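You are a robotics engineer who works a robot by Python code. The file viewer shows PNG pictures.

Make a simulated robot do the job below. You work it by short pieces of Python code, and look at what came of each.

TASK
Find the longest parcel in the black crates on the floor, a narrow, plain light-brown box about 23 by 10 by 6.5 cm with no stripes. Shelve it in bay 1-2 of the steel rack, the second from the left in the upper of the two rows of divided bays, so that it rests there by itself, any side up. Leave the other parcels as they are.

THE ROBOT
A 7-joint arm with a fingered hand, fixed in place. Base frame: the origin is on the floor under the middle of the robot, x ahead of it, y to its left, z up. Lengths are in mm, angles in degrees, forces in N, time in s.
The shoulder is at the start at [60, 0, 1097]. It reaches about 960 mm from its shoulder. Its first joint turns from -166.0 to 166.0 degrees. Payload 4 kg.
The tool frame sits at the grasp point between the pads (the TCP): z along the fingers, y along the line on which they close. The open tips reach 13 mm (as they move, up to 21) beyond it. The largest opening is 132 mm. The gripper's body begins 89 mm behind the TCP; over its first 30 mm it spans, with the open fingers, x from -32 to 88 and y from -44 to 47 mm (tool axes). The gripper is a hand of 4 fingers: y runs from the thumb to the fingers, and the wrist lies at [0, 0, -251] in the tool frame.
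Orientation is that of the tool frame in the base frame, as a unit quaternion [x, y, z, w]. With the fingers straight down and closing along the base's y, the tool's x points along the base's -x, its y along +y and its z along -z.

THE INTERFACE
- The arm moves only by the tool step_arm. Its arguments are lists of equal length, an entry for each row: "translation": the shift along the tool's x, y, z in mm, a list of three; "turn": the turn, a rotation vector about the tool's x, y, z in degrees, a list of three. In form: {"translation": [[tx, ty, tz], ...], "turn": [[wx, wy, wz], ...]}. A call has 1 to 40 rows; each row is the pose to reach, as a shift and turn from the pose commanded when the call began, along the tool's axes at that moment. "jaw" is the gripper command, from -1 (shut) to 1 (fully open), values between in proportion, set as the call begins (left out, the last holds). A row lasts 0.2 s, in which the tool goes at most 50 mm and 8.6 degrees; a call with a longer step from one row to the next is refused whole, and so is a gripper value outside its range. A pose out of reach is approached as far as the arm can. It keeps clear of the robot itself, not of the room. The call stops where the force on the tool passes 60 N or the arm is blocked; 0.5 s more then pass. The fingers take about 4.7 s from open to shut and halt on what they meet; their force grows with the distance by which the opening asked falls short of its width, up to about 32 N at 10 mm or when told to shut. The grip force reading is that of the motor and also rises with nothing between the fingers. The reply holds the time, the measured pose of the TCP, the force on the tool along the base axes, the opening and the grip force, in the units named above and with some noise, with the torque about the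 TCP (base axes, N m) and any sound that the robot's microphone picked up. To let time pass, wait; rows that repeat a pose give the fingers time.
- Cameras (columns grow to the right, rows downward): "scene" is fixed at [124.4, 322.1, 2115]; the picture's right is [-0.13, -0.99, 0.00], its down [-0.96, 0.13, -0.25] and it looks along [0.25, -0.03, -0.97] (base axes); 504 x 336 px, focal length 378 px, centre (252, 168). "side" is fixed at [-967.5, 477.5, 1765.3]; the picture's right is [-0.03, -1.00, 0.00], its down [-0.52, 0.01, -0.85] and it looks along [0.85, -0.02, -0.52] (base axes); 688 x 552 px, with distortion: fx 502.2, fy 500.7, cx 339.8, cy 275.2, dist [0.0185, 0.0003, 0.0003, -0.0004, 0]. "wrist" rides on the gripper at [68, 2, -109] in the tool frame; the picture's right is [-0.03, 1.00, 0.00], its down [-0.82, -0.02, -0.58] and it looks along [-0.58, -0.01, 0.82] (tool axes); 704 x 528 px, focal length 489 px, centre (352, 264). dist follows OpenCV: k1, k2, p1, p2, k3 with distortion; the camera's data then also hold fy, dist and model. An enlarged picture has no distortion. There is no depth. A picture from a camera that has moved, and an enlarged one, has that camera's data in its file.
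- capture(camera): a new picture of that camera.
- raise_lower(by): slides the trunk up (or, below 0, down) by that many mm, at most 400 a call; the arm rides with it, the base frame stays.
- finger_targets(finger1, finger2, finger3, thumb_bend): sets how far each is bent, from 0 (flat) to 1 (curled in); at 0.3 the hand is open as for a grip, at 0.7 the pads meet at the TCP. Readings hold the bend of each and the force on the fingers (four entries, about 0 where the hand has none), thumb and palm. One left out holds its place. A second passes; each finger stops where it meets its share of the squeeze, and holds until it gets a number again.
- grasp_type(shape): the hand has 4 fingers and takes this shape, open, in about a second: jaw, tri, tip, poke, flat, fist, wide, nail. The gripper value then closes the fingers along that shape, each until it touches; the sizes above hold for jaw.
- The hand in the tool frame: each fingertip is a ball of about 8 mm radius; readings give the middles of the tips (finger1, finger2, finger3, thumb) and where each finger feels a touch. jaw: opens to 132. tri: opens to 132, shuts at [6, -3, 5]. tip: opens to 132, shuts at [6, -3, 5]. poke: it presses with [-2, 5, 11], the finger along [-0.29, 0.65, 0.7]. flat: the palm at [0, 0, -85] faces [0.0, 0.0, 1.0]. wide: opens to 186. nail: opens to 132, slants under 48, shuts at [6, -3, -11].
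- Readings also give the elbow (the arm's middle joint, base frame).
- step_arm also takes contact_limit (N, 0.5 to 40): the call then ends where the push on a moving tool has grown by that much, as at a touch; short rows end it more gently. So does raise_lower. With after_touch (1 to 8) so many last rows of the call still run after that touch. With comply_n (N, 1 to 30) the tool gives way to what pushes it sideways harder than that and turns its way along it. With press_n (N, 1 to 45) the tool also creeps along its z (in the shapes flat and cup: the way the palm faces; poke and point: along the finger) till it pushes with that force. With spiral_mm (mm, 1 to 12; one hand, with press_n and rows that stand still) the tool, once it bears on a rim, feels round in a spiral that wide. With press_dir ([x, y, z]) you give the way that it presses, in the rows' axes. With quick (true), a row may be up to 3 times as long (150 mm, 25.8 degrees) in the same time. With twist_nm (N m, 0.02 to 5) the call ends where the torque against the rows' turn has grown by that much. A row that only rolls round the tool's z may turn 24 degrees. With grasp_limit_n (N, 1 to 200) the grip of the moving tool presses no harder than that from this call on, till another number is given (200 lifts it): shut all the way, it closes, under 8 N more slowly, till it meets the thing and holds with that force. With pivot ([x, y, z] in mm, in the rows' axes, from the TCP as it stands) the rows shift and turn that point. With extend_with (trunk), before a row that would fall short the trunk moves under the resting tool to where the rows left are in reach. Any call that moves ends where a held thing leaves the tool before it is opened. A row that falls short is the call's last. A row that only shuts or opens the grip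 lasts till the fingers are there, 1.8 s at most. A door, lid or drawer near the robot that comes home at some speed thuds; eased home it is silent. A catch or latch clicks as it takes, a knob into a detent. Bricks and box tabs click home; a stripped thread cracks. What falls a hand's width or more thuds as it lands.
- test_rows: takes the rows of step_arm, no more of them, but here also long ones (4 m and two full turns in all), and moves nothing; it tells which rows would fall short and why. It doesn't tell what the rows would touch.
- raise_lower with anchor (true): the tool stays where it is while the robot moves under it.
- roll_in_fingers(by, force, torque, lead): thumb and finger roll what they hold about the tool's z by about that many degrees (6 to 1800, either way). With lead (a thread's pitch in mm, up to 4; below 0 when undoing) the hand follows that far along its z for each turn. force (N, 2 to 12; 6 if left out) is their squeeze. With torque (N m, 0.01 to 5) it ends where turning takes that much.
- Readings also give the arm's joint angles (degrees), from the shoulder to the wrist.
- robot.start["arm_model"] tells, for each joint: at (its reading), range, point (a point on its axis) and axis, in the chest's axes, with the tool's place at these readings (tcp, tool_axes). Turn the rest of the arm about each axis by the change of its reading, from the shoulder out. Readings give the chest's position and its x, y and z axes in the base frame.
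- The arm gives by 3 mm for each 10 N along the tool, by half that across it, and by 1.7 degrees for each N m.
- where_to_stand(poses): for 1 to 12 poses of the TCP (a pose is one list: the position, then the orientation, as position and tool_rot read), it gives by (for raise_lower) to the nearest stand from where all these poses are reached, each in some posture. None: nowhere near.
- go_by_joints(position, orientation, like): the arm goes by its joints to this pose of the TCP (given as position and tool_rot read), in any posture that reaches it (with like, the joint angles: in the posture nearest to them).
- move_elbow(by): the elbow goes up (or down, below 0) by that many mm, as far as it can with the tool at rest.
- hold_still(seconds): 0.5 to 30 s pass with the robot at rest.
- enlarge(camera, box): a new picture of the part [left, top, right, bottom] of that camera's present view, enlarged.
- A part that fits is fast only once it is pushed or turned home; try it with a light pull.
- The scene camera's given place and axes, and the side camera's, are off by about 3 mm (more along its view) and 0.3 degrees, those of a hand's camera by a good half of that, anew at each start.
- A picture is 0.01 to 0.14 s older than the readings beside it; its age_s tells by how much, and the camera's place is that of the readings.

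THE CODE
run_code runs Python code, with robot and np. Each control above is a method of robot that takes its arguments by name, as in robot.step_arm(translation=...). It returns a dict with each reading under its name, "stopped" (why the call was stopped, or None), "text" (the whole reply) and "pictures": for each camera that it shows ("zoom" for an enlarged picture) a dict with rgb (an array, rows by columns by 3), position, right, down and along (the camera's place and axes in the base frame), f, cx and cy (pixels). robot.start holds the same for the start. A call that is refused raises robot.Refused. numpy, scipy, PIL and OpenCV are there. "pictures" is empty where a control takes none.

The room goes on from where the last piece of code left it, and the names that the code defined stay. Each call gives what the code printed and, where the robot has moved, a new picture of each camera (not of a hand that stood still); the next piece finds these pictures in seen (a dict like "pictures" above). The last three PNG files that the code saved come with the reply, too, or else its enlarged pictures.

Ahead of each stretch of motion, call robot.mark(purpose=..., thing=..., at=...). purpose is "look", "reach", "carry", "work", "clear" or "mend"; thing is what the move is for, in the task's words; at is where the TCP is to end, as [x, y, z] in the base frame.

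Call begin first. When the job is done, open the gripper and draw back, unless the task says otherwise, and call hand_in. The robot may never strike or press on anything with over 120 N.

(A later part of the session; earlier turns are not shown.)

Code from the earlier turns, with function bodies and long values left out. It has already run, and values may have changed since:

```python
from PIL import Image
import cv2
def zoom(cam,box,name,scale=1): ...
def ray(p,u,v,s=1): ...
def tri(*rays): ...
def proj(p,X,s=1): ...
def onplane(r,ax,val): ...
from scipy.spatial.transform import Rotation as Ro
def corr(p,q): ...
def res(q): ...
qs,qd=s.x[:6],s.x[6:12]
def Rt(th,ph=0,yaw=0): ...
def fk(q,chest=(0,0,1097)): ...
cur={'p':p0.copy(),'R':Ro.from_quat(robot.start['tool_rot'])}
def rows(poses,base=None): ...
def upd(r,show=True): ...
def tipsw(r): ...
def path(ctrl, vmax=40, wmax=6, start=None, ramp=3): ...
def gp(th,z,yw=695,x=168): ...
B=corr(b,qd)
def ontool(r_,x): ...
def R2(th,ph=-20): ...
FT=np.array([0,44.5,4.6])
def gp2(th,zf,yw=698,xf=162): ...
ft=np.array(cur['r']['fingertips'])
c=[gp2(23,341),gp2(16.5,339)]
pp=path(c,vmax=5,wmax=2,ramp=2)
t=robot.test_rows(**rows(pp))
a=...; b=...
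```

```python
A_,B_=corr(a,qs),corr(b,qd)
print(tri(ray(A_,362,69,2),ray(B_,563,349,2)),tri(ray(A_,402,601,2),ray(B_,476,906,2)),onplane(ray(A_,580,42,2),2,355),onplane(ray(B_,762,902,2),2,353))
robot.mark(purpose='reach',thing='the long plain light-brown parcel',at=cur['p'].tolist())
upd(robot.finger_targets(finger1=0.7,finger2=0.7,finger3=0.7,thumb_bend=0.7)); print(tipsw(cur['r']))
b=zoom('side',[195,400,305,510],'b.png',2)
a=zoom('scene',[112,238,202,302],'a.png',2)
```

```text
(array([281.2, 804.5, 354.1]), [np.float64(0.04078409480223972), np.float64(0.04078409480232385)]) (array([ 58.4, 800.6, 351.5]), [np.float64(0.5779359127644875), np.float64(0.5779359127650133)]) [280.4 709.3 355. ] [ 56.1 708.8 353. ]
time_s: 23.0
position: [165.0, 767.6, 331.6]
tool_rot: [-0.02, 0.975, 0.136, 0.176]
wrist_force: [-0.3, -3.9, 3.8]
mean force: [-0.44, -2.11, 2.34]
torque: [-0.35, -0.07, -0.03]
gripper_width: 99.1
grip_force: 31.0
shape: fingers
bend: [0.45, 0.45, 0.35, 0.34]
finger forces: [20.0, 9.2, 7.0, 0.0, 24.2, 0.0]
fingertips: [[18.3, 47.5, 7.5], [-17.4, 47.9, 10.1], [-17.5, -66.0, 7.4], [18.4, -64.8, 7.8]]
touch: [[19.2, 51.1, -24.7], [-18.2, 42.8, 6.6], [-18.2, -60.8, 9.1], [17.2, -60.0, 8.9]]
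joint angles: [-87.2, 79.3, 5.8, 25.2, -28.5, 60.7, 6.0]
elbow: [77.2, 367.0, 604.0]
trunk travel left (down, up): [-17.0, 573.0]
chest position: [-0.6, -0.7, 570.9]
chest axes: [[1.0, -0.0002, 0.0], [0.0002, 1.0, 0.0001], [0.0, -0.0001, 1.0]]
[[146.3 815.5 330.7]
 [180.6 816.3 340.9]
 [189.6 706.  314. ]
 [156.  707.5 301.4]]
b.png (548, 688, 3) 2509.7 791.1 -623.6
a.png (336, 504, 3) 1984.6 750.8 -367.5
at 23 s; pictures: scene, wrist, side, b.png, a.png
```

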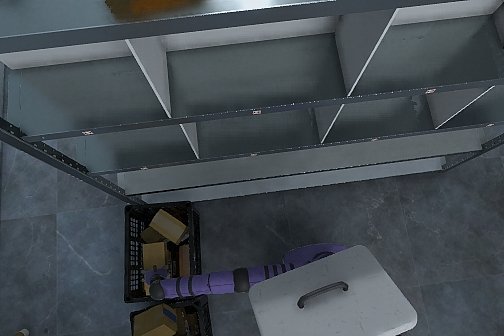

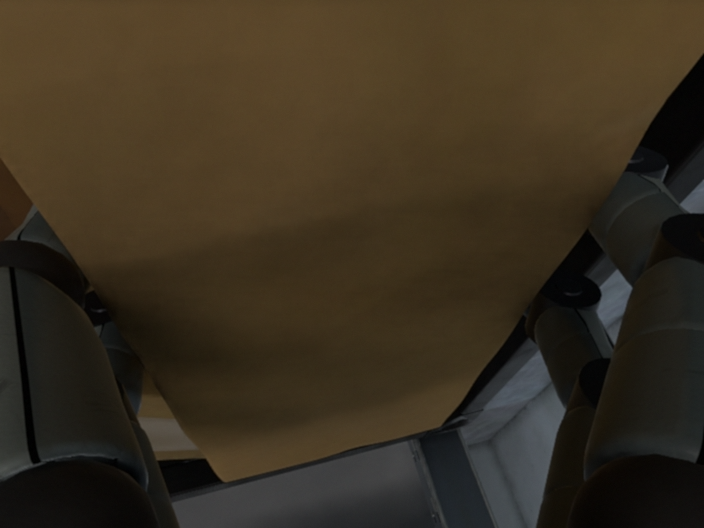

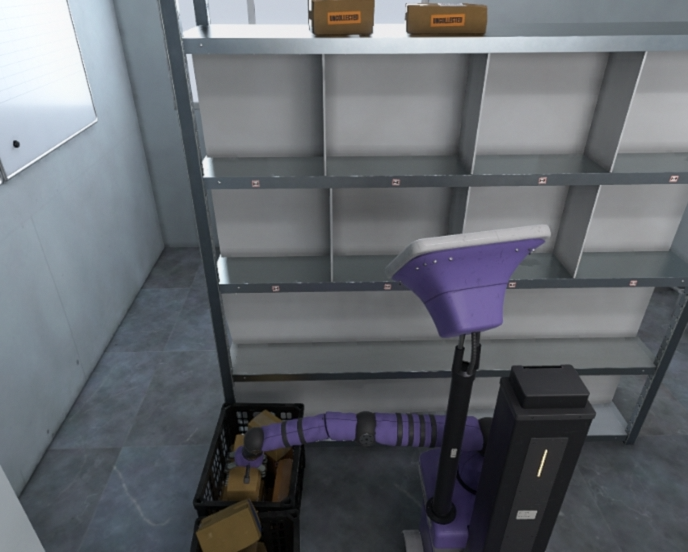

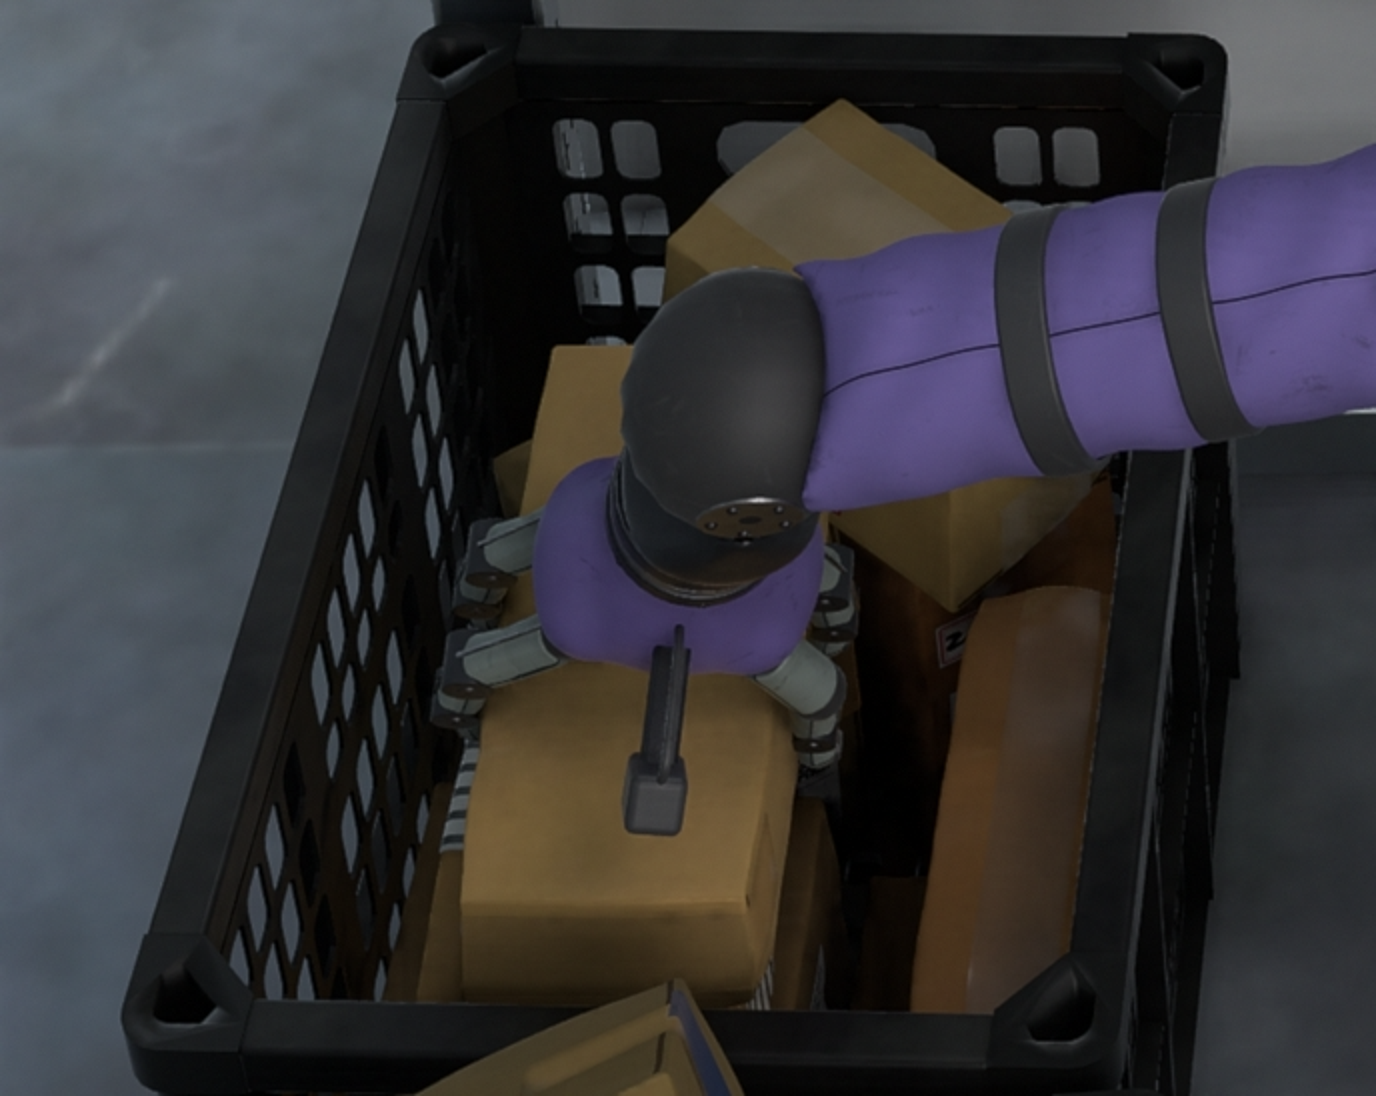

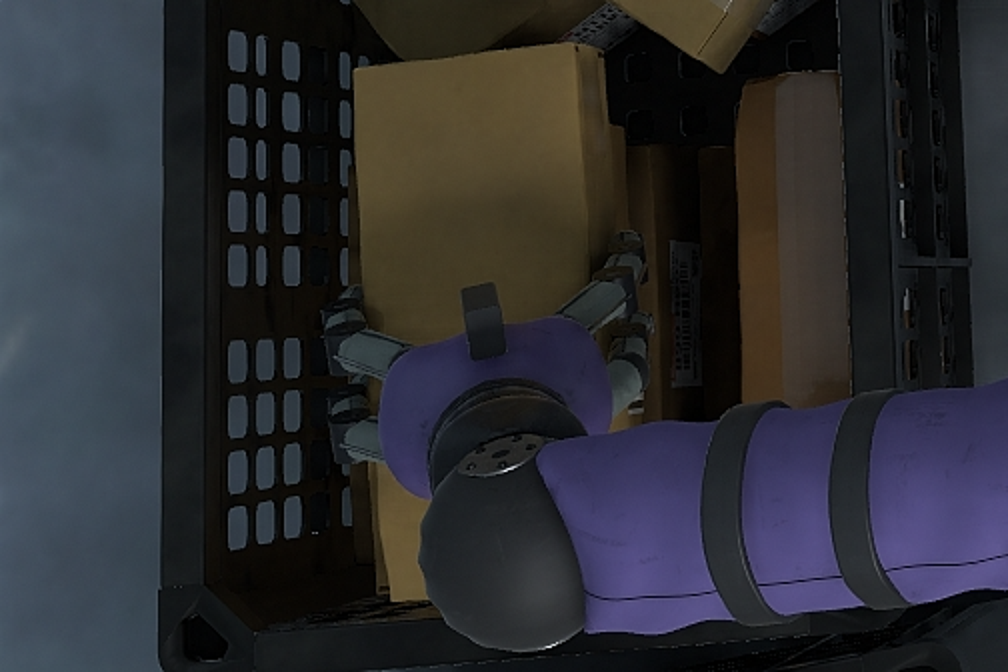

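```python
A_,B_=corr(a,qs),corr(b,qd)
top=np.array([tri(ray(A_,354,69,2),ray(B_,553,346,2))[0],onplane(ray(A_,572,43,2),2,355),onplane(ray(B_,747,903,2),2,353),tri(ray(A_,391,601,2),ray(B_,463,904,2))[0]]);print(top)
Gp,GR=cur['p'].copy(),cur['R']; wg=seen['wrist']
box_t=GR.inv().apply(np.r_[top,top-[0,0,65]]-Gp)
robot.mark(purpose='carry',thing='the long plain light-brown parcel',at=(cur['p']+[0,0,165]).tolist())
upd(robot.raise_lower(by=165)); print(tipsw(cur['r']))
def overlay(cam,name,m=25):
    Xs=cur['p']+cur['R'].apply(box_t); q=qs if cam=='scene' else qd
    uv=np.array([proj(corr(robot.start['pictures'][cam],q),X) for X in Xs])
    H,W=robot.start['pictures'][cam]['rgb'].shape[:2]
    bx=[max(0,int(uv[:,0].min()-m)),max(0,int(uv[:,1].min()-m)),min(W,int(uv[:,0].max()+m)),min(H,int(uv[:,1].max()+m))]
    p=corr(zoom(cam,bx,name,2),q); im=np.array(Image.open(name))
    for X in Xs:
        u=proj(p,X,2); cv2.circle(im,(int(round(u[0])),int(round(u[1]))),4,(255,0,0),1)
    Image.fromarray(im).save(name); print([proj(p,X,2).round().tolist() for X in Xs]); return p
A_=overlay('scene','a.png');B_=overlay('side','b.png')
```

```text
[[281.6 807.8 355.3]
 [280.4 712.8 355. ]
 [ 55.8 713.6 353. ]
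 [ 59.  805.  351.9]]
time_s: 25.6
position: [164.1, 770.3, 494.4]
tool_rot: [-0.021, 0.974, 0.141, 0.173]
wrist_force: [0.6, 0.0, -4.3]
torque: [0.01, -0.02, 0.0]
gripper_width: 99.0
grip_force: 31.0
shape: fingers
bend: [0.44, 0.44, 0.36, 0.34]
finger forces: [21.3, 10.2, 6.6, 0.0, 23.3, 0.0]
fingertips: [[17.8, 49.6, 6.2], [-17.8, 50.3, 9.3], [-17.7, -63.4, 8.7], [19.4, -63.5, 9.8]]
touch: [[18.4, 53.4, -25.8], [-18.4, 44.6, 6.7], [-17.6, -57.6, 10.1], [19.0, -58.2, 9.9]]
joint angles: [-87.3, 79.4, 5.1, 25.3, -27.7, 59.8, 5.9]
elbow: [74.4, 370.5, 766.1]
trunk travel left (down, up): [-182.0, 408.0]
chest position: [0.4, 0.1, 734.9]
chest axes: [[1.0, -0.0002, -0.0001], [0.0002, 1.0, -0.0005], [0.0001, 0.0005, 1.0]]
[[145.  819.8 496. ]
 [179.4 821.  505.6]
 [189.3 711.8 475.7]
 [154.8 712.3 461.9]]
a.png (336, 504, 3) 1165.3 580.3 -141.8
[[415.0, 178.0], [556.0, 160.0], [579.0, 507.0], [439.0, 522.0], [443.0, 184.0], [579.0, 167.0], [602.0, 501.0], [467.0, 515.0]]
b.png (548, 688, 3) 2337.9 807.0 -469.6
[[600.0, 238.0], [861.0, 237.0], [786.0, 746.0], [504.0, 746.0], [617.0, 366.0], [874.0, 364.0], [802.0, 878.0], [526.0, 878.0]]
at 26 s; pictures: scene, wrist, side, a.png, b.png
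```

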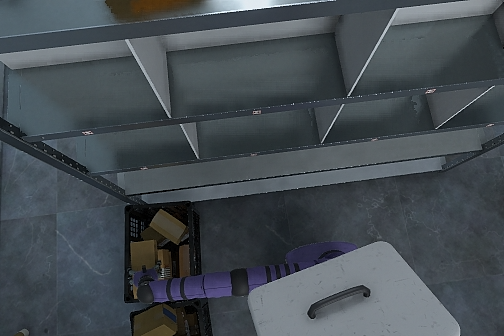

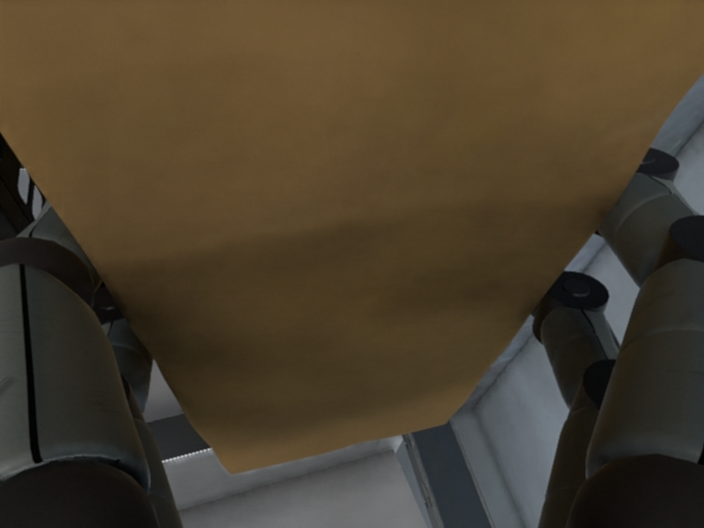

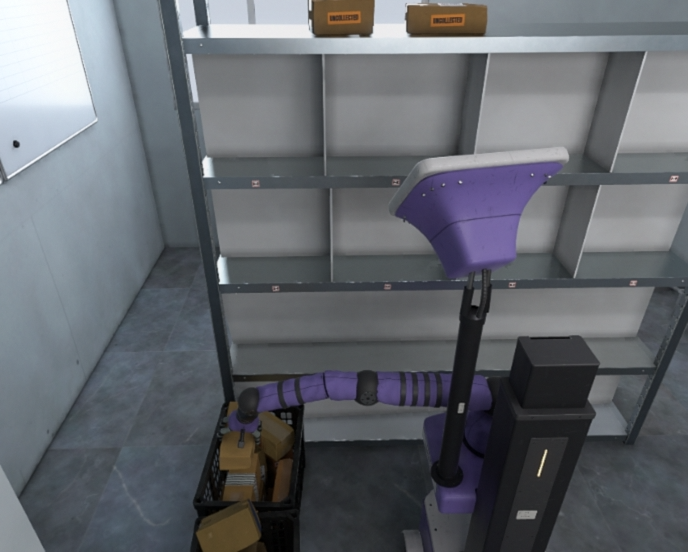

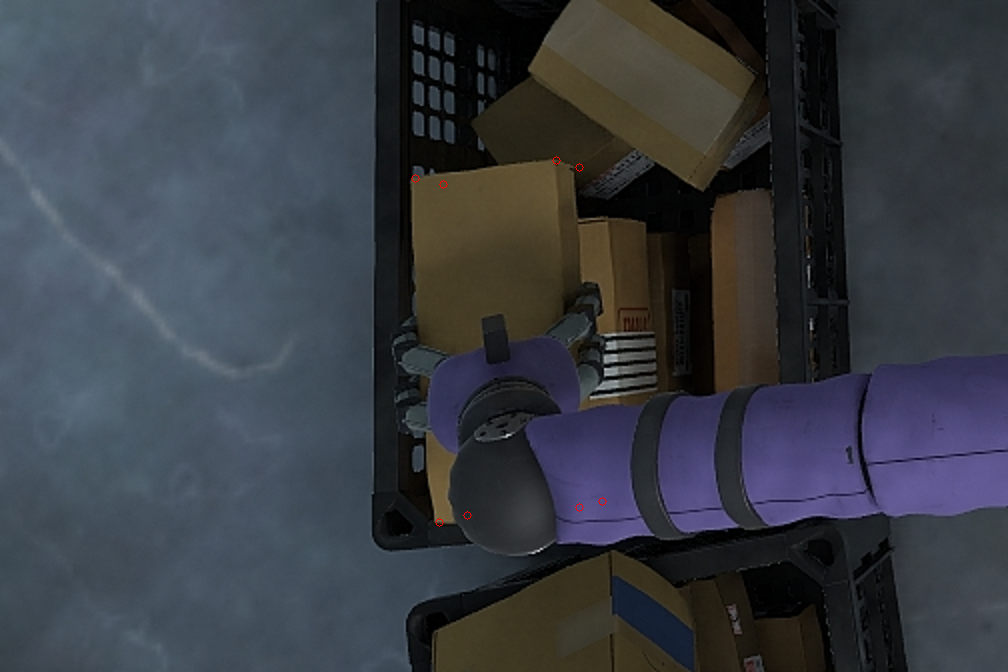

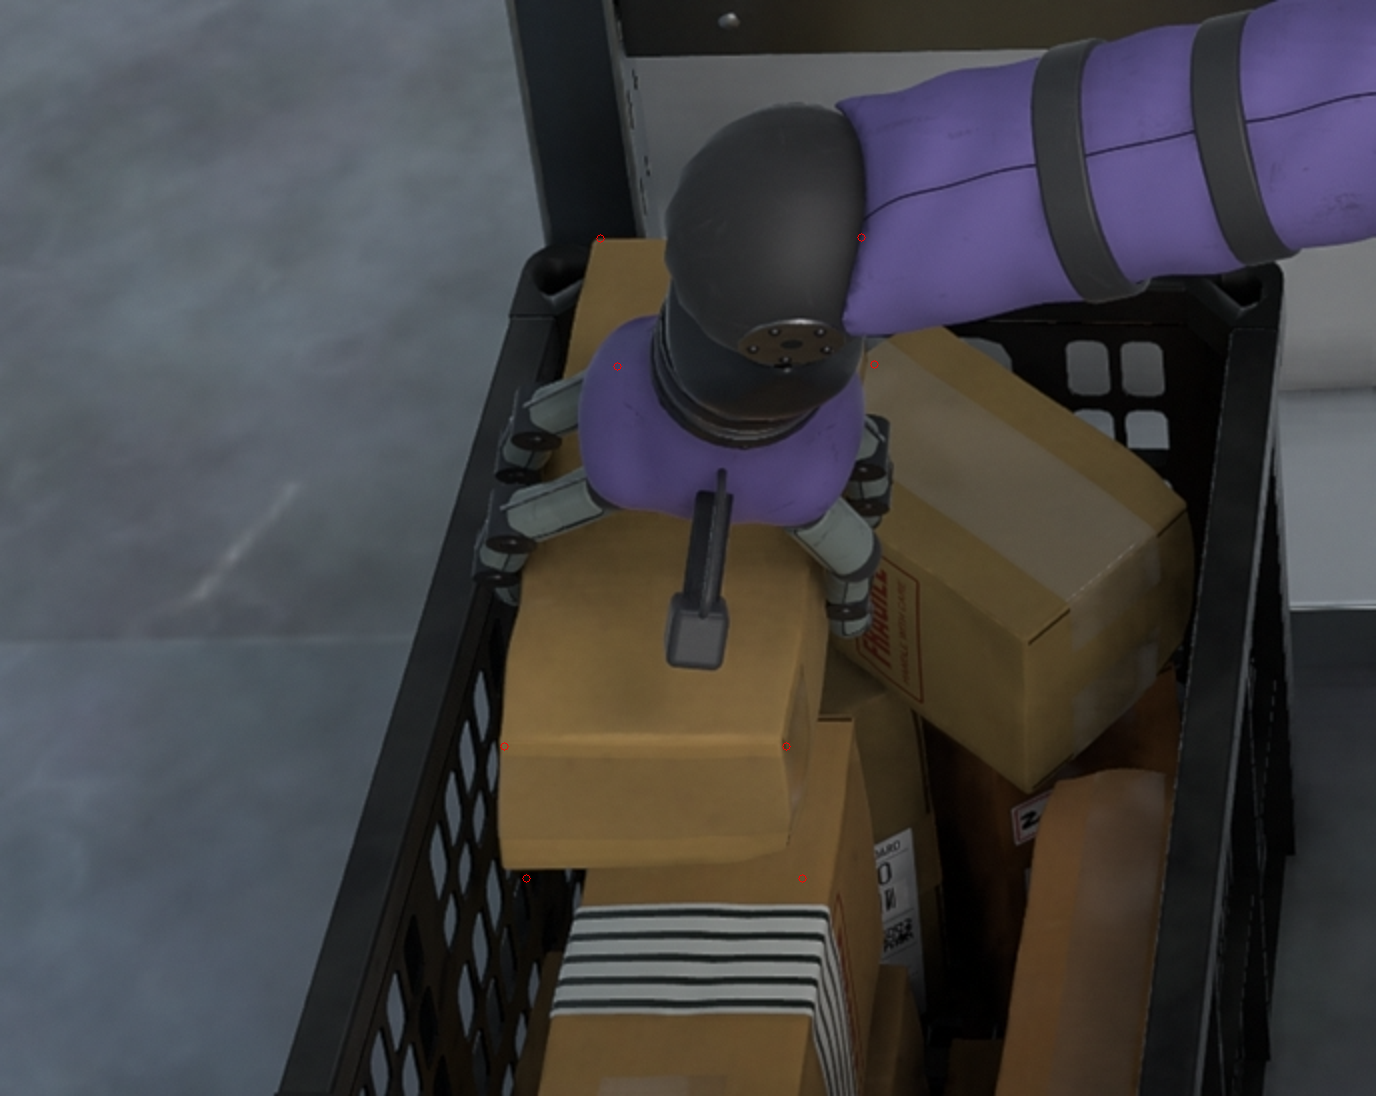

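```python
Rz=lambda a:Ro.from_euler('z',a,degrees=True)
Rh=R2(15.0)   # the box rolled about a degree in the fingers on lifting
prep=np.array([405,222,1308.])
robot.mark(purpose='carry',thing='the long plain light-brown parcel',at=prep.tolist())
upd(robot.raise_lower(by=395),False); r=cur['r']; print(r['stopped'],r['position'],r['wrist_force'],r['grip_force'],r['fingertips'])
c=[([195,650,1130],Rz(-22)*Rh),([275,300,1325],Rz(-80)*Rh),(prep,Rz(-90)*Rh)]
pp=path(c,vmax=38,wmax=5.5,ramp=4)
print('max x of box',max((p+R.apply(box_t))[:,0].max() for p,R in pp))
t=robot.test_rows(**rows(pp+[(np.array([500,222,1295.]),c[-1][1]),(np.array([590,222,1276.]),c[-1][1])])); print(len(pp),t['text'])
if t['text'].startswith('every row') and not r['stopped'] and r['grip_force']>20:
    upd(robot.step_arm(**rows(pp))); print(tipsw(cur['r']))
    A_=overlay('scene','a.png');B_=overlay('side','b.png')
    C_=corr(zoom('side',[310,30,500,200],'c.png',2),qd)
```

```text
None [166.0, 770.1, 887.9] [-0.5, -0.3, -2.9] 31.1 [[17.8, 49.6, 6.2], [-17.8, 50.3, 9.3], [-18.6, -64.0, 8.6], [19.4, -63.5, 9.8]]
max x of box 445.9407665858455
24 every row is in reach
fingertips at the last pose, as now bent (base frame): [[637.0, 241.0, 1282.0], [637.0, 207.0, 1292.0], [527.0, 196.0, 1263.0], [528.0, 231.0, 1251.0]]
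time_s: 36.7
position: [401.3, 222.8, 1313.0]
tool_rot: [0.674, 0.706, -0.027, 0.215]
wrist_force: [0.3, 1.2, -3.3]
torque: [0.02, 0.0, -0.02]
gripper_width: 99.0
grip_force: 30.8
shape: fingers
bend: [0.44, 0.44, 0.36, 0.34]
finger forces: [21.3, 10.2, 6.8, 0.0, 23.2, 0.0]
fingertips: [[18.2, 50.8, 5.2], [-17.8, 50.3, 9.3], [-18.6, -64.0, 8.6], [19.4, -63.5, 9.8]]
touch: [[19.4, 52.9, -26.4], [-18.1, 45.1, 7.5], [-18.5, -58.1, 10.8], [19.0, -58.6, 10.1]]
joint angles: [-67.4, 7.0, -22.0, 82.1, -22.4, 93.9, 41.7]
elbow: [103.8, 68.1, 1494.0]
joints allow a turn about the tool's z of: [130.0, -210.0]
trunk travel left (down, up): [-577.0, 13.0]
chest position: [-0.5, -0.1, 1132.4]
chest axes: [[1.0, -0.0002, -0.0003], [0.0002, 1.0, -0.0002], [0.0003, 0.0002, 1.0]]
[[ 451.7  242.8 1314.9]
 [ 452.2  207.5 1323.3]
 [ 341.9  196.7 1295.4]
 [ 342.8  232.1 1281.5]]
a.png (336, 504, 3) 1144.3 153.6 263.4
[[782.0, 154.0], [828.0, 399.0], [204.0, 478.0], [182.0, 239.0], [748.0, 223.0], [790.0, 452.0], [210.0, 526.0], [190.0, 302.0]]
b.png (548, 688, 3) 2544.2 -56.8 833.1
[[1056.0, 377.0], [1134.0, 482.0], [293.0, 490.0], [271.0, 392.0], [1027.0, 599.0], [1102.0, 715.0], [281.0, 724.0], [260.0, 616.0]]
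c.png (548, 688, 3) 1621.9 133.8 791.0
at 37 s; pictures: scene, wrist, side, a.png, b.png, c.png
```

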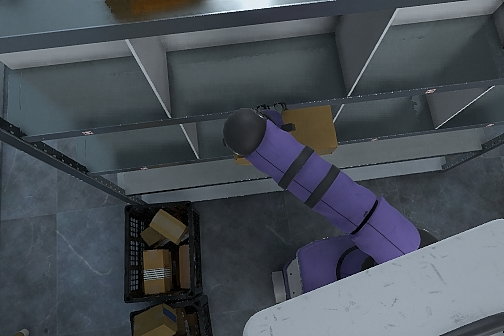

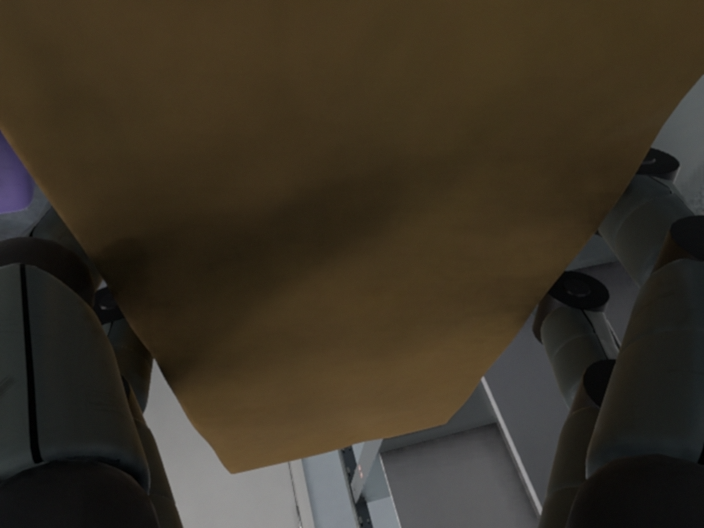

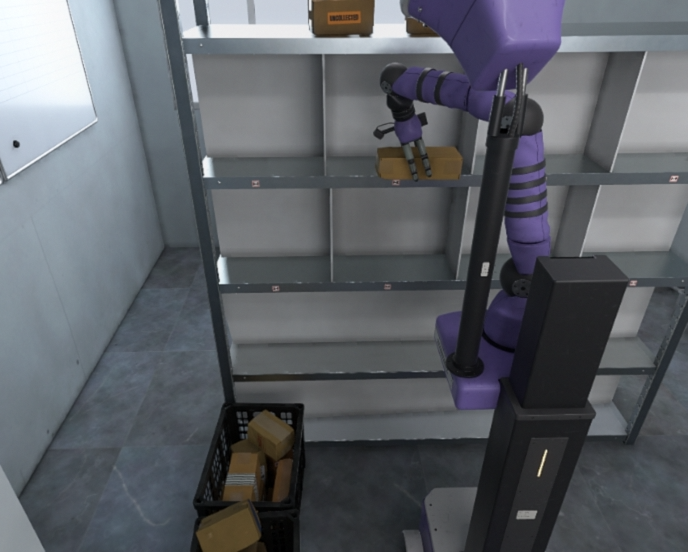

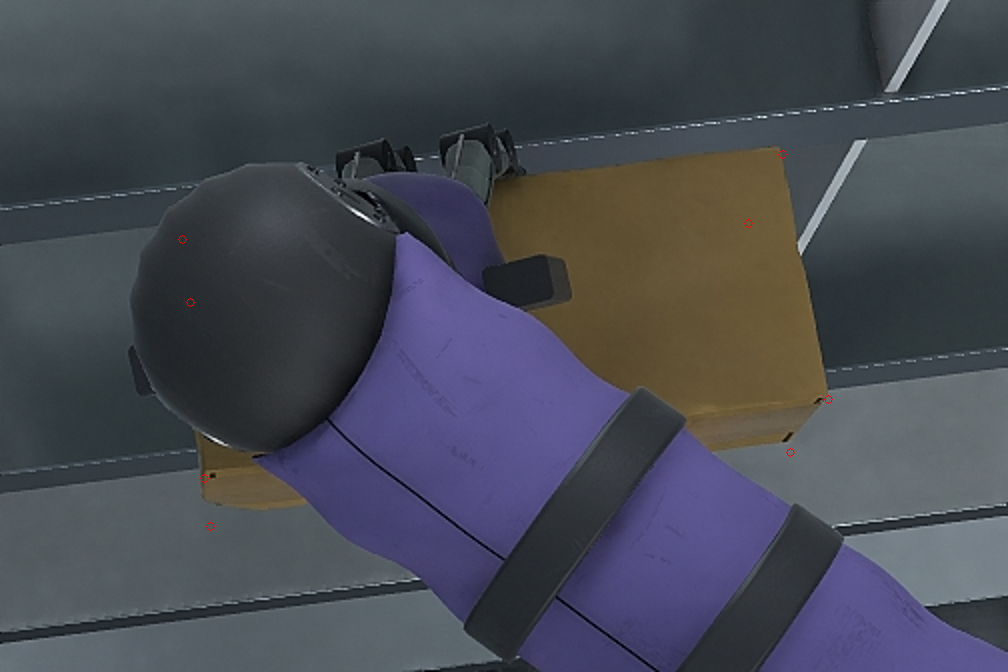

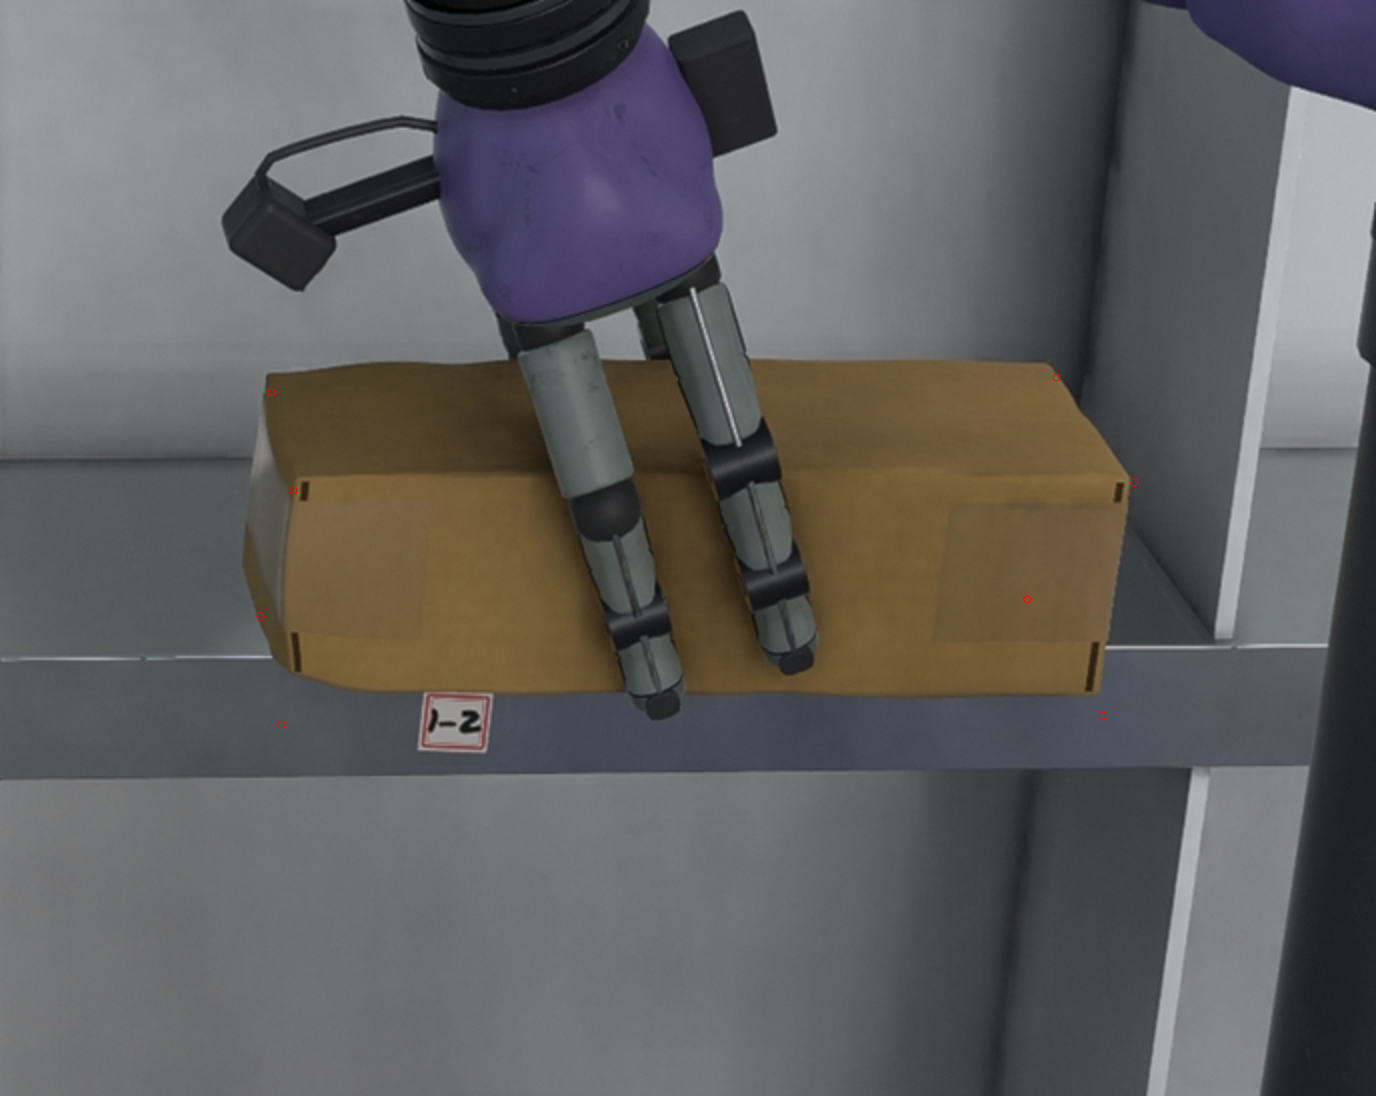

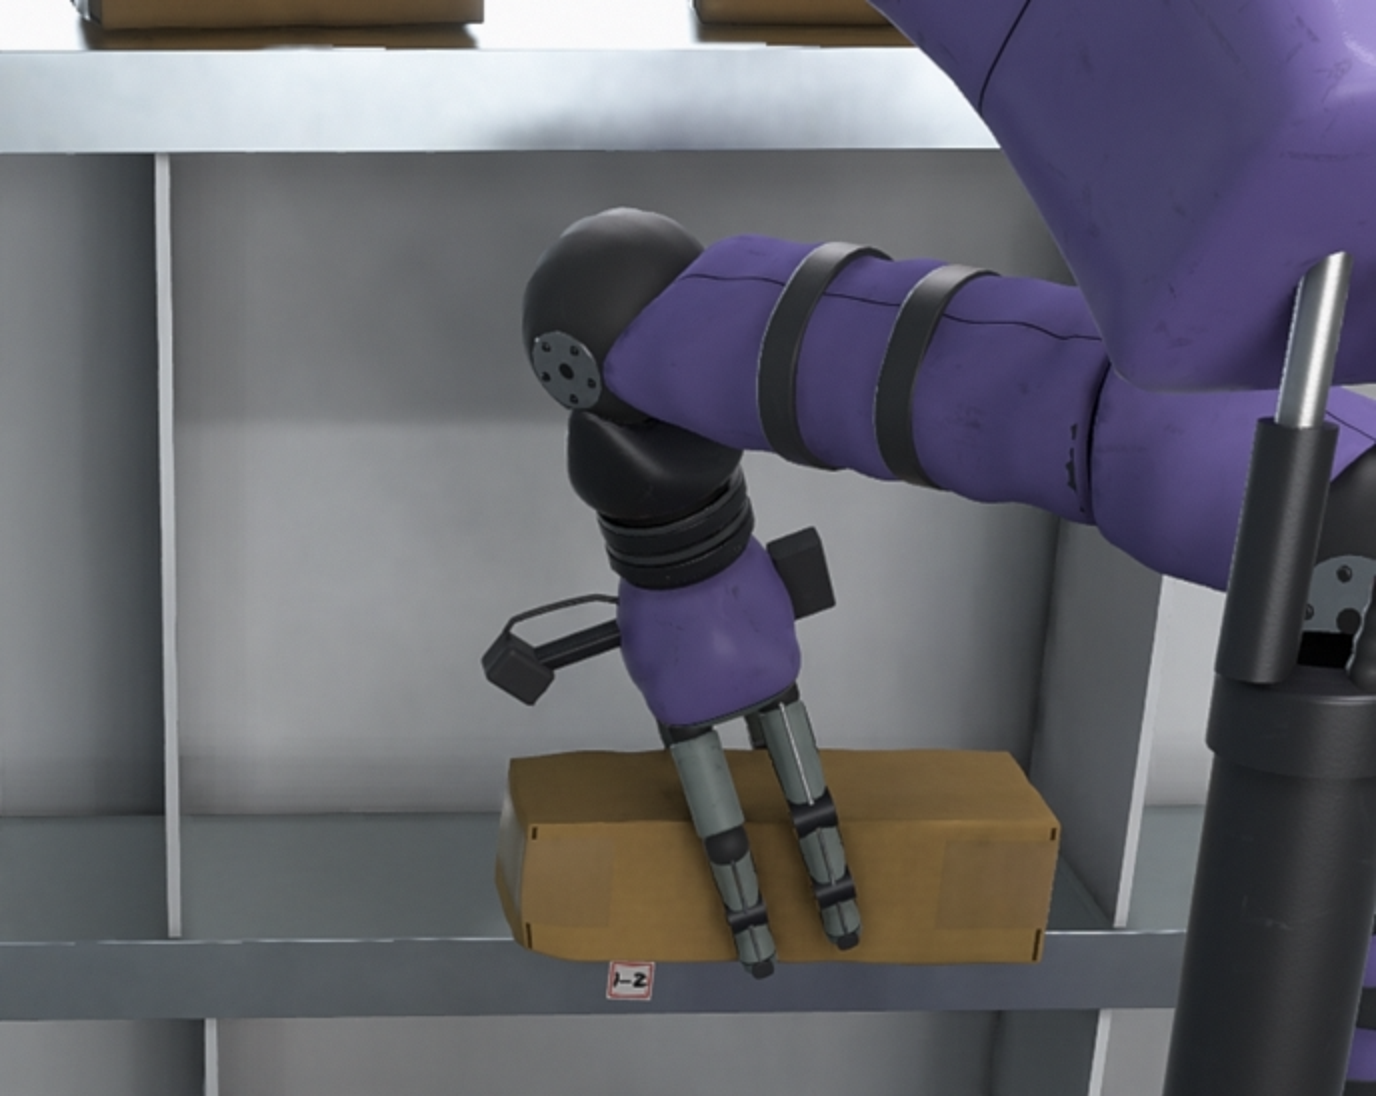

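```python
for k,u,v in [('far right top',(779,147),(1048,364)),('near right top',(827,396),(1130,477)),('near right bot',(786,442),(1098,694)),('near left top',(203,472),(297,479)),('near left bot',(207,503),(292,672))]:
    print(k,*tri(ray(A_,*u,2),ray(B_,*v,2)))
W=cur['p']+cur['R'].apply([0,0,-251]); print('wrist',W,proj(C_,W,2))
print('ball top',onplane(ray(C_,622,207,2),0,W[0]+5),'ball left',onplane(ray(C_,522,310,2),0,W[0]))
print('lintel',onplane(ray(C_,622,151,2),0,501),'shelf',onplane(ray(C_,450,938,2),0,501))
for X in tipsw(cur['r'])[2:]: print(X,proj(B_,X,2))
print('bottom edge',onplane(ray(B_,560,692,2),0,352))
```

```text
far right top [ 444.   108.1 1338.6] [np.float64(0.4265896404326694), np.float64(0.4265896404326087)]
near right top [ 348.   107.8 1337.1] [np.float64(0.21869808594769605), np.float64(0.2186980859477099)]
near right bot [ 349.3  109.2 1276. ] [np.float64(0.46430972788768177), np.float64(0.4643097278877553)]
near left top [ 348.3  331.  1338.5] [np.float64(0.5506653729086655), np.float64(0.5506653729087129)]
near left bot [ 351.7  330.6 1283.8] [np.float64(1.461553320699661), np.float64(1.4615533206996578)]
wrist [ 334.2  305.1 1540.4] [621.7 317.6]
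ball top [ 339.2  306.7 1578.9] ball left [ 334.2  343.3 1543.4]
lintel [ 501.   286.8 1577.4] shelf [ 501.   348.8 1234.4]
[ 341.9  196.7 1295.4] [787.9 637.9]
[ 342.8  232.1 1281.5] [652.4 687.3]
bottom edge [ 352.   255.7 1277.1]
at 37 s; pictures: none, as the robot has not moved
```

```python
Rp=Ro.from_euler('y',1.0,degrees=True)*cur['R']; print(Rp.apply([0,0,1])*100)
robot.mark(purpose='carry',thing='the long plain light-brown parcel into bay 1-2',at=[593,222,1272])
pp=path([([470,222,1292],Rp),([585,222,1292],Rp),([593,222,1282],Rp)],vmax=24,wmax=4,ramp=3)
upd(robot.step_arm(**rows(pp)),False); r=cur['r']; print(r['stopped'],r['position'],r['wrist_force'])
if not r['stopped'] and np.linalg.norm(np.array(r['wrist_force'])-[0,0,-3.5])<3:
    pp=path([([593,222,1269],Rp)],vmax=2,ramp=1)
    upd(robot.step_arm(**rows(pp),contact_limit=4)); print(tipsw(cur['r']))
A_=overlay('scene','a.png');B_=overlay('side','b.png')
```

```text
[ 25.1 -32.8 -91.1]
None [592.6, 221.4, 1280.8] [-0.5, 0.3, -3.2]
time_s: 41.8
position: [593.4, 222.5, 1273.5]
tool_rot: [0.674, 0.708, -0.039, 0.208]
wrist_force: [-0.3, -0.5, -3.7]
torque: [0.02, 0.02, 0.01]
gripper_width: 99.0
grip_force: 30.9
shape: fingers
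bend: [0.44, 0.44, 0.36, 0.34]
finger forces: [21.4, 10.0, 6.7, 0.0, 23.5, 0.1]
fingertips: [[18.2, 50.8, 5.2], [-17.8, 50.3, 9.3], [-18.3, -62.7, 8.9], [19.4, -63.5, 9.8]]
touch: [[19.1, 52.9, -25.9], [-17.4, 44.8, 7.1], [-18.0, -56.8, 10.5], [18.5, -58.6, 10.0]]
joint angles: [-44.4, 36.1, -26.3, 46.8, -8.7, 94.3, 19.4]
elbow: [245.1, 161.3, 1406.9]
joints allow a turn about the tool's z of: [170.0, -200.0]
trunk travel left (down, up): [-577.0, 13.0]
chest position: [-0.5, -0.2, 1131.9]
chest axes: [[1.0, -0.0002, -0.0003], [0.0002, 1.0, -0.0001], [0.0003, 0.0001, 1.0]]
stopped in row 6: the force on the tool changed by as much as was asked; the commanded pose now lies on the row's line, as far along as the tool got
[[ 643.9  242.3 1273.9]
 [ 644.5  207.1 1282.5]
 [ 534.8  196.8 1257.6]
 [ 534.1  231.8 1243.6]]
a.png (336, 504, 3) 1165.3 193.4 471.6
[[764.0, 160.0], [804.0, 371.0], [227.0, 441.0], [209.0, 236.0], [740.0, 253.0], [778.0, 453.0], [238.0, 519.0], [221.0, 325.0]]
b.png (548, 688, 3) 2767.4 -34.3 926.3
[[1040.0, 387.0], [1107.0, 475.0], [300.0, 488.0], [283.0, 406.0], [1019.0, 605.0], [1083.0, 703.0], [293.0, 716.0], [276.0, 625.0]]
at 42 s; pictures: scene, wrist, side, a.png, b.png
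```

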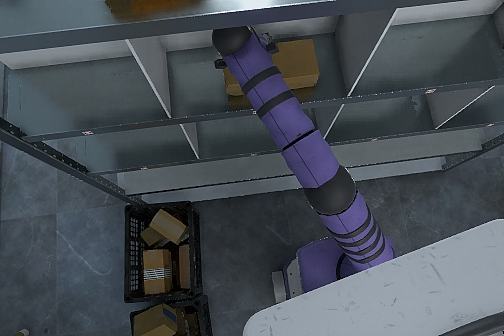

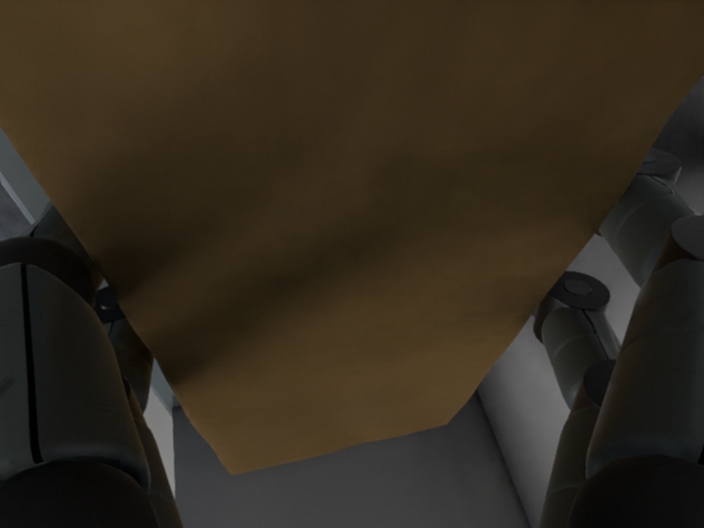

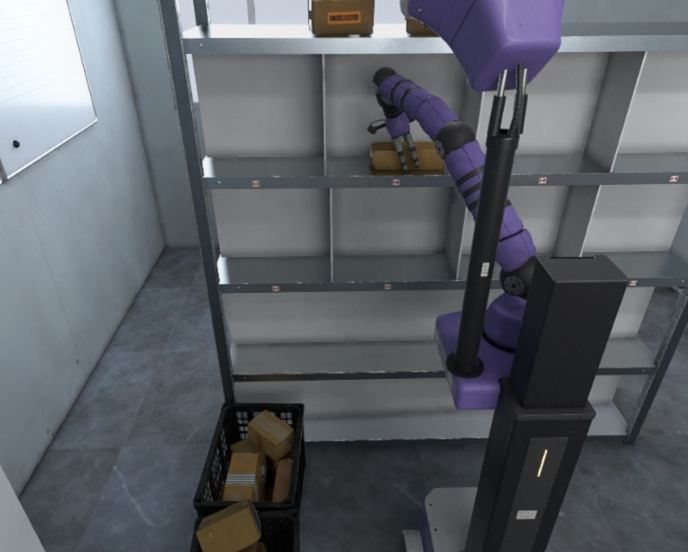

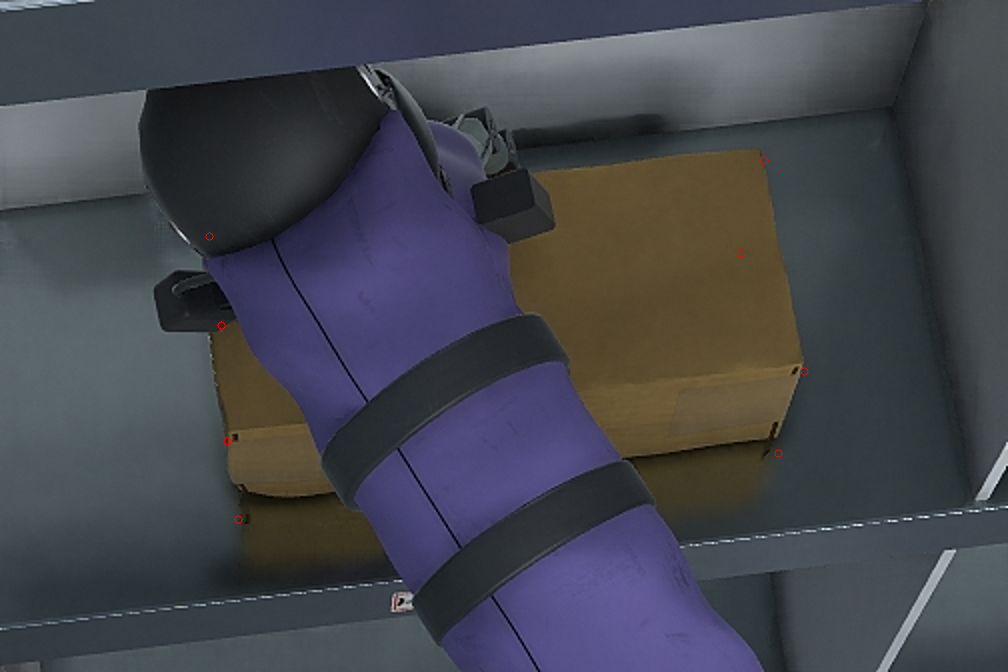

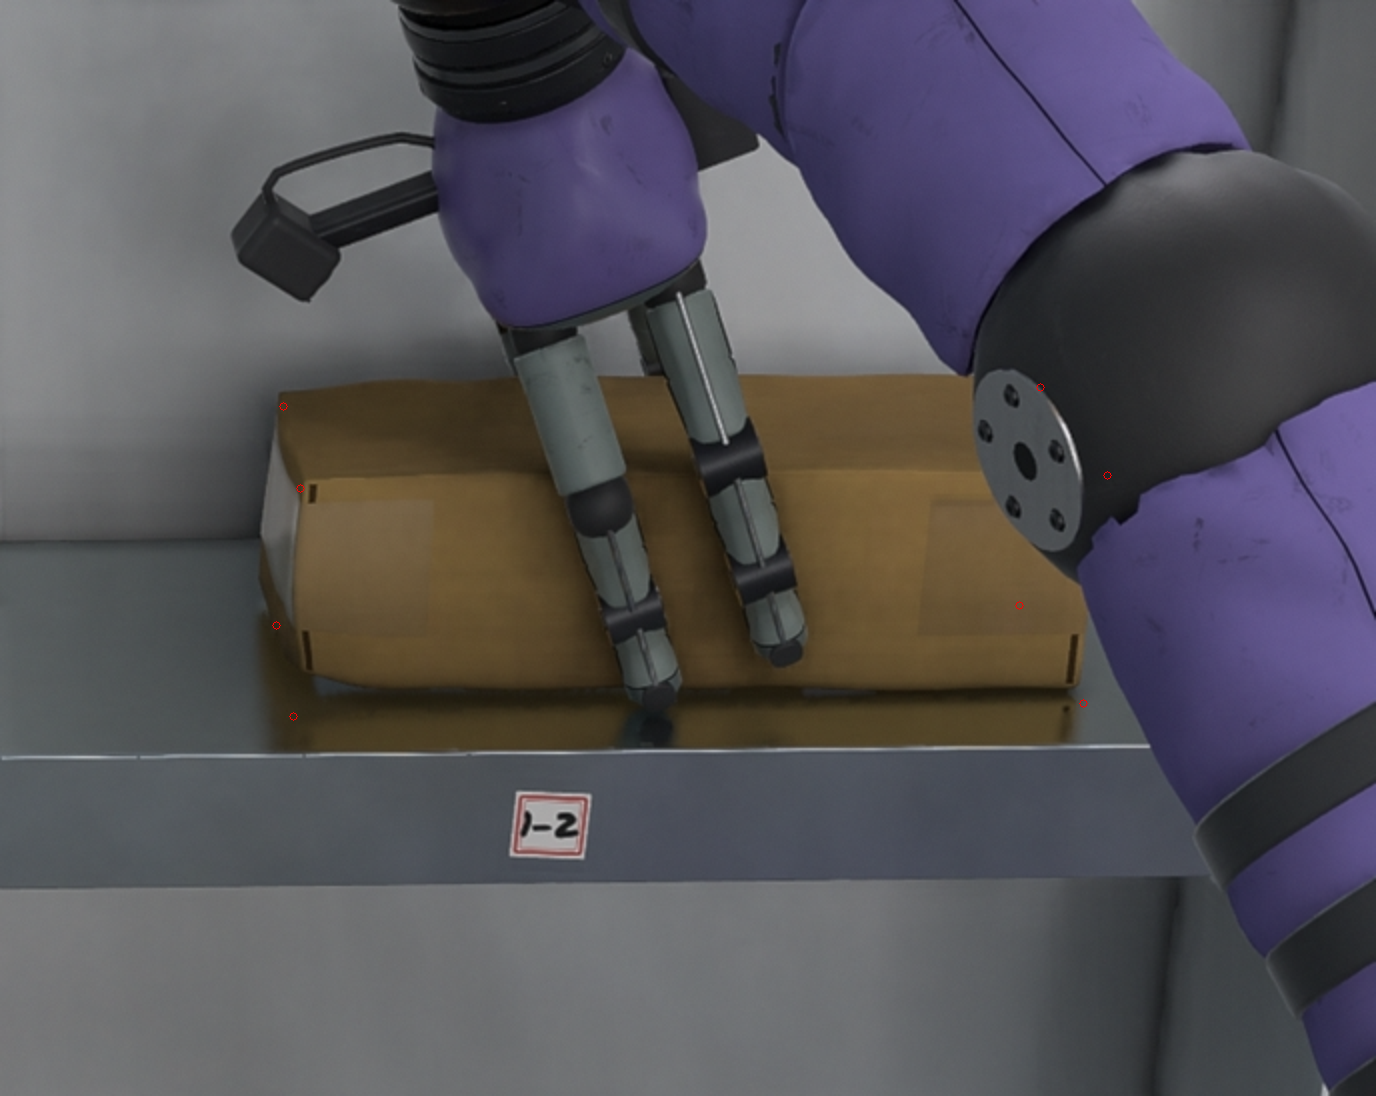

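```python
NT=np.array([0,-74,5.]); n0=cur['p']+cur['R'].apply(NT); Rb=cur['R']
def op(dx,dz,dth):
    R=Ro.from_euler('y',-dth,degrees=True)*Rb; return n0+[dx,0,dz]-R.apply(NT),R
c=[op(-3,18,4),op(-8,22,17),op(-190,28,17)]
robot.mark(purpose='clear',thing='the long plain light-brown parcel',at=c[-1][0].tolist())
upd(robot.finger_targets(finger1=0.3,finger2=0.3,finger3=0.3,thumb_bend=0.3)); print(tipsw(cur['r']))
pp=path(c,vmax=25,wmax=3,ramp=3)
ft=np.array(cur['r']['fingertips'])
for p,R in pp:
    T=p+R.apply(ft); W=p+R.apply([0,0,-251])
    print(T[0,[0,2]],T[3,[0,2]],'tip-box',round(np.hypot(max(0,T[0,0]-638),max(0,T[0,2]-1299))-8),'ball-lintel',round(np.hypot(max(0,501-W[0]),1577-W[2])-39))
print(robot.test_rows(**rows(pp))['text'])
A_=overlay('scene','a.png');B_=overlay('side','b.png')
```

```text
time_s: 43.1
position: [591.4, 221.5, 1272.0]
tool_rot: [0.673, 0.709, -0.036, 0.209]
wrist_force: [-0.8, 1.2, 2.2]
mean force: [-0.3, 0.49, 0.26]
torque: [0.06, 0.17, -0.05]
gripper_width: 137.1
grip_force: 1.1
shape: fingers
bend: [0.23, 0.31, 0.24, 0.3]
finger forces: [0.0, 0.0, 0.0, 0.0, 3.1, 0.0]
fingertips: [[17.7, 80.8, 3.2], [-18.3, 70.8, 7.8], [-17.8, -78.0, 4.6], [19.9, -70.7, 8.0]]
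touch: [-, -, -, [22.7, -78.9, 12.7]]
joint angles: [-44.6, 35.7, -26.3, 47.5, -8.8, 93.9, 19.6]
elbow: [244.8, 156.5, 1411.9]
trunk travel left (down, up): [-577.0, 13.0]
chest position: [-0.9, -0.2, 1132.0]
chest axes: [[1.0, -0.0002, 0.0001], [0.0002, 1.0, -0.0002], [-0.0001, 0.0002, 1.0]]
[[ 670.3  244.5 1281.6]
 [ 662.1  208.3 1287.5]
 [ 517.1  196.1 1256. ]
 [ 524.7  231.  1241.6]]
[ 669.5 1288.6] [ 524.6 1246.2] tip-box 23 ball-lintel 33
[ 667.6 1300.2] [ 524.1 1253.1] tip-box 22 ball-lintel 26
[ 664.4 1313.8] [ 523.4 1259.6] tip-box 22 ball-lintel 21
[ 660.8 1324.1] [ 522.7 1263. ] tip-box 26 ball-lintel 20
[ 655.4 1332.4] [ 520.5 1264.5] tip-box 30 ball-lintel 25
[ 633.9 1339.7] [ 502.  1266.2] tip-box 33 ball-lintel 42
[ 609.8 1343.6] [ 479.4 1267.5] tip-box 37 ball-lintel 63
[ 585.8 1346.3] [ 456.4 1268.5] tip-box 39 ball-lintel 85
[ 562.  1348.3] [ 433.1 1269.5] tip-box 41 ball-lintel 108
[ 538.2 1349.9] [ 409.7 1270.4] tip-box 43 ball-lintel 131
[ 514.4 1351.2] [ 386.3 1271.3] tip-box 44 ball-lintel 153
[ 490.7 1352.2] [ 362.7 1272.1] tip-box 45 ball-lintel 176
[ 475.  1352.8] [ 346.9 1272.6] tip-box 46 ball-lintel 192
[ 467.1 1353.1] [ 339.1 1272.9] tip-box 46 ball-lintel 199
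every row is in reach
fingertips at the last pose, as now bent (base frame): [[469.0, 245.0, 1353.0], [459.0, 209.0, 1356.0], [329.0, 197.0, 1284.0], [341.0, 232.0, 1273.0]]
a.png (336, 504, 3) 1165.3 191.9 468.6
[[763.0, 160.0], [804.0, 371.0], [228.0, 443.0], [209.0, 237.0], [739.0, 251.0], [777.0, 452.0], [239.0, 519.0], [221.0, 324.0]]
b.png (548, 688, 3) 2767.4 -34.3 920.7
[[1044.0, 382.0], [1112.0, 473.0], [306.0, 485.0], [287.0, 401.0], [1022.0, 600.0], [1087.0, 700.0], [297.0, 712.0], [279.0, 619.0]]
at 43 s; pictures: scene, wrist, side, a.png, b.png
```

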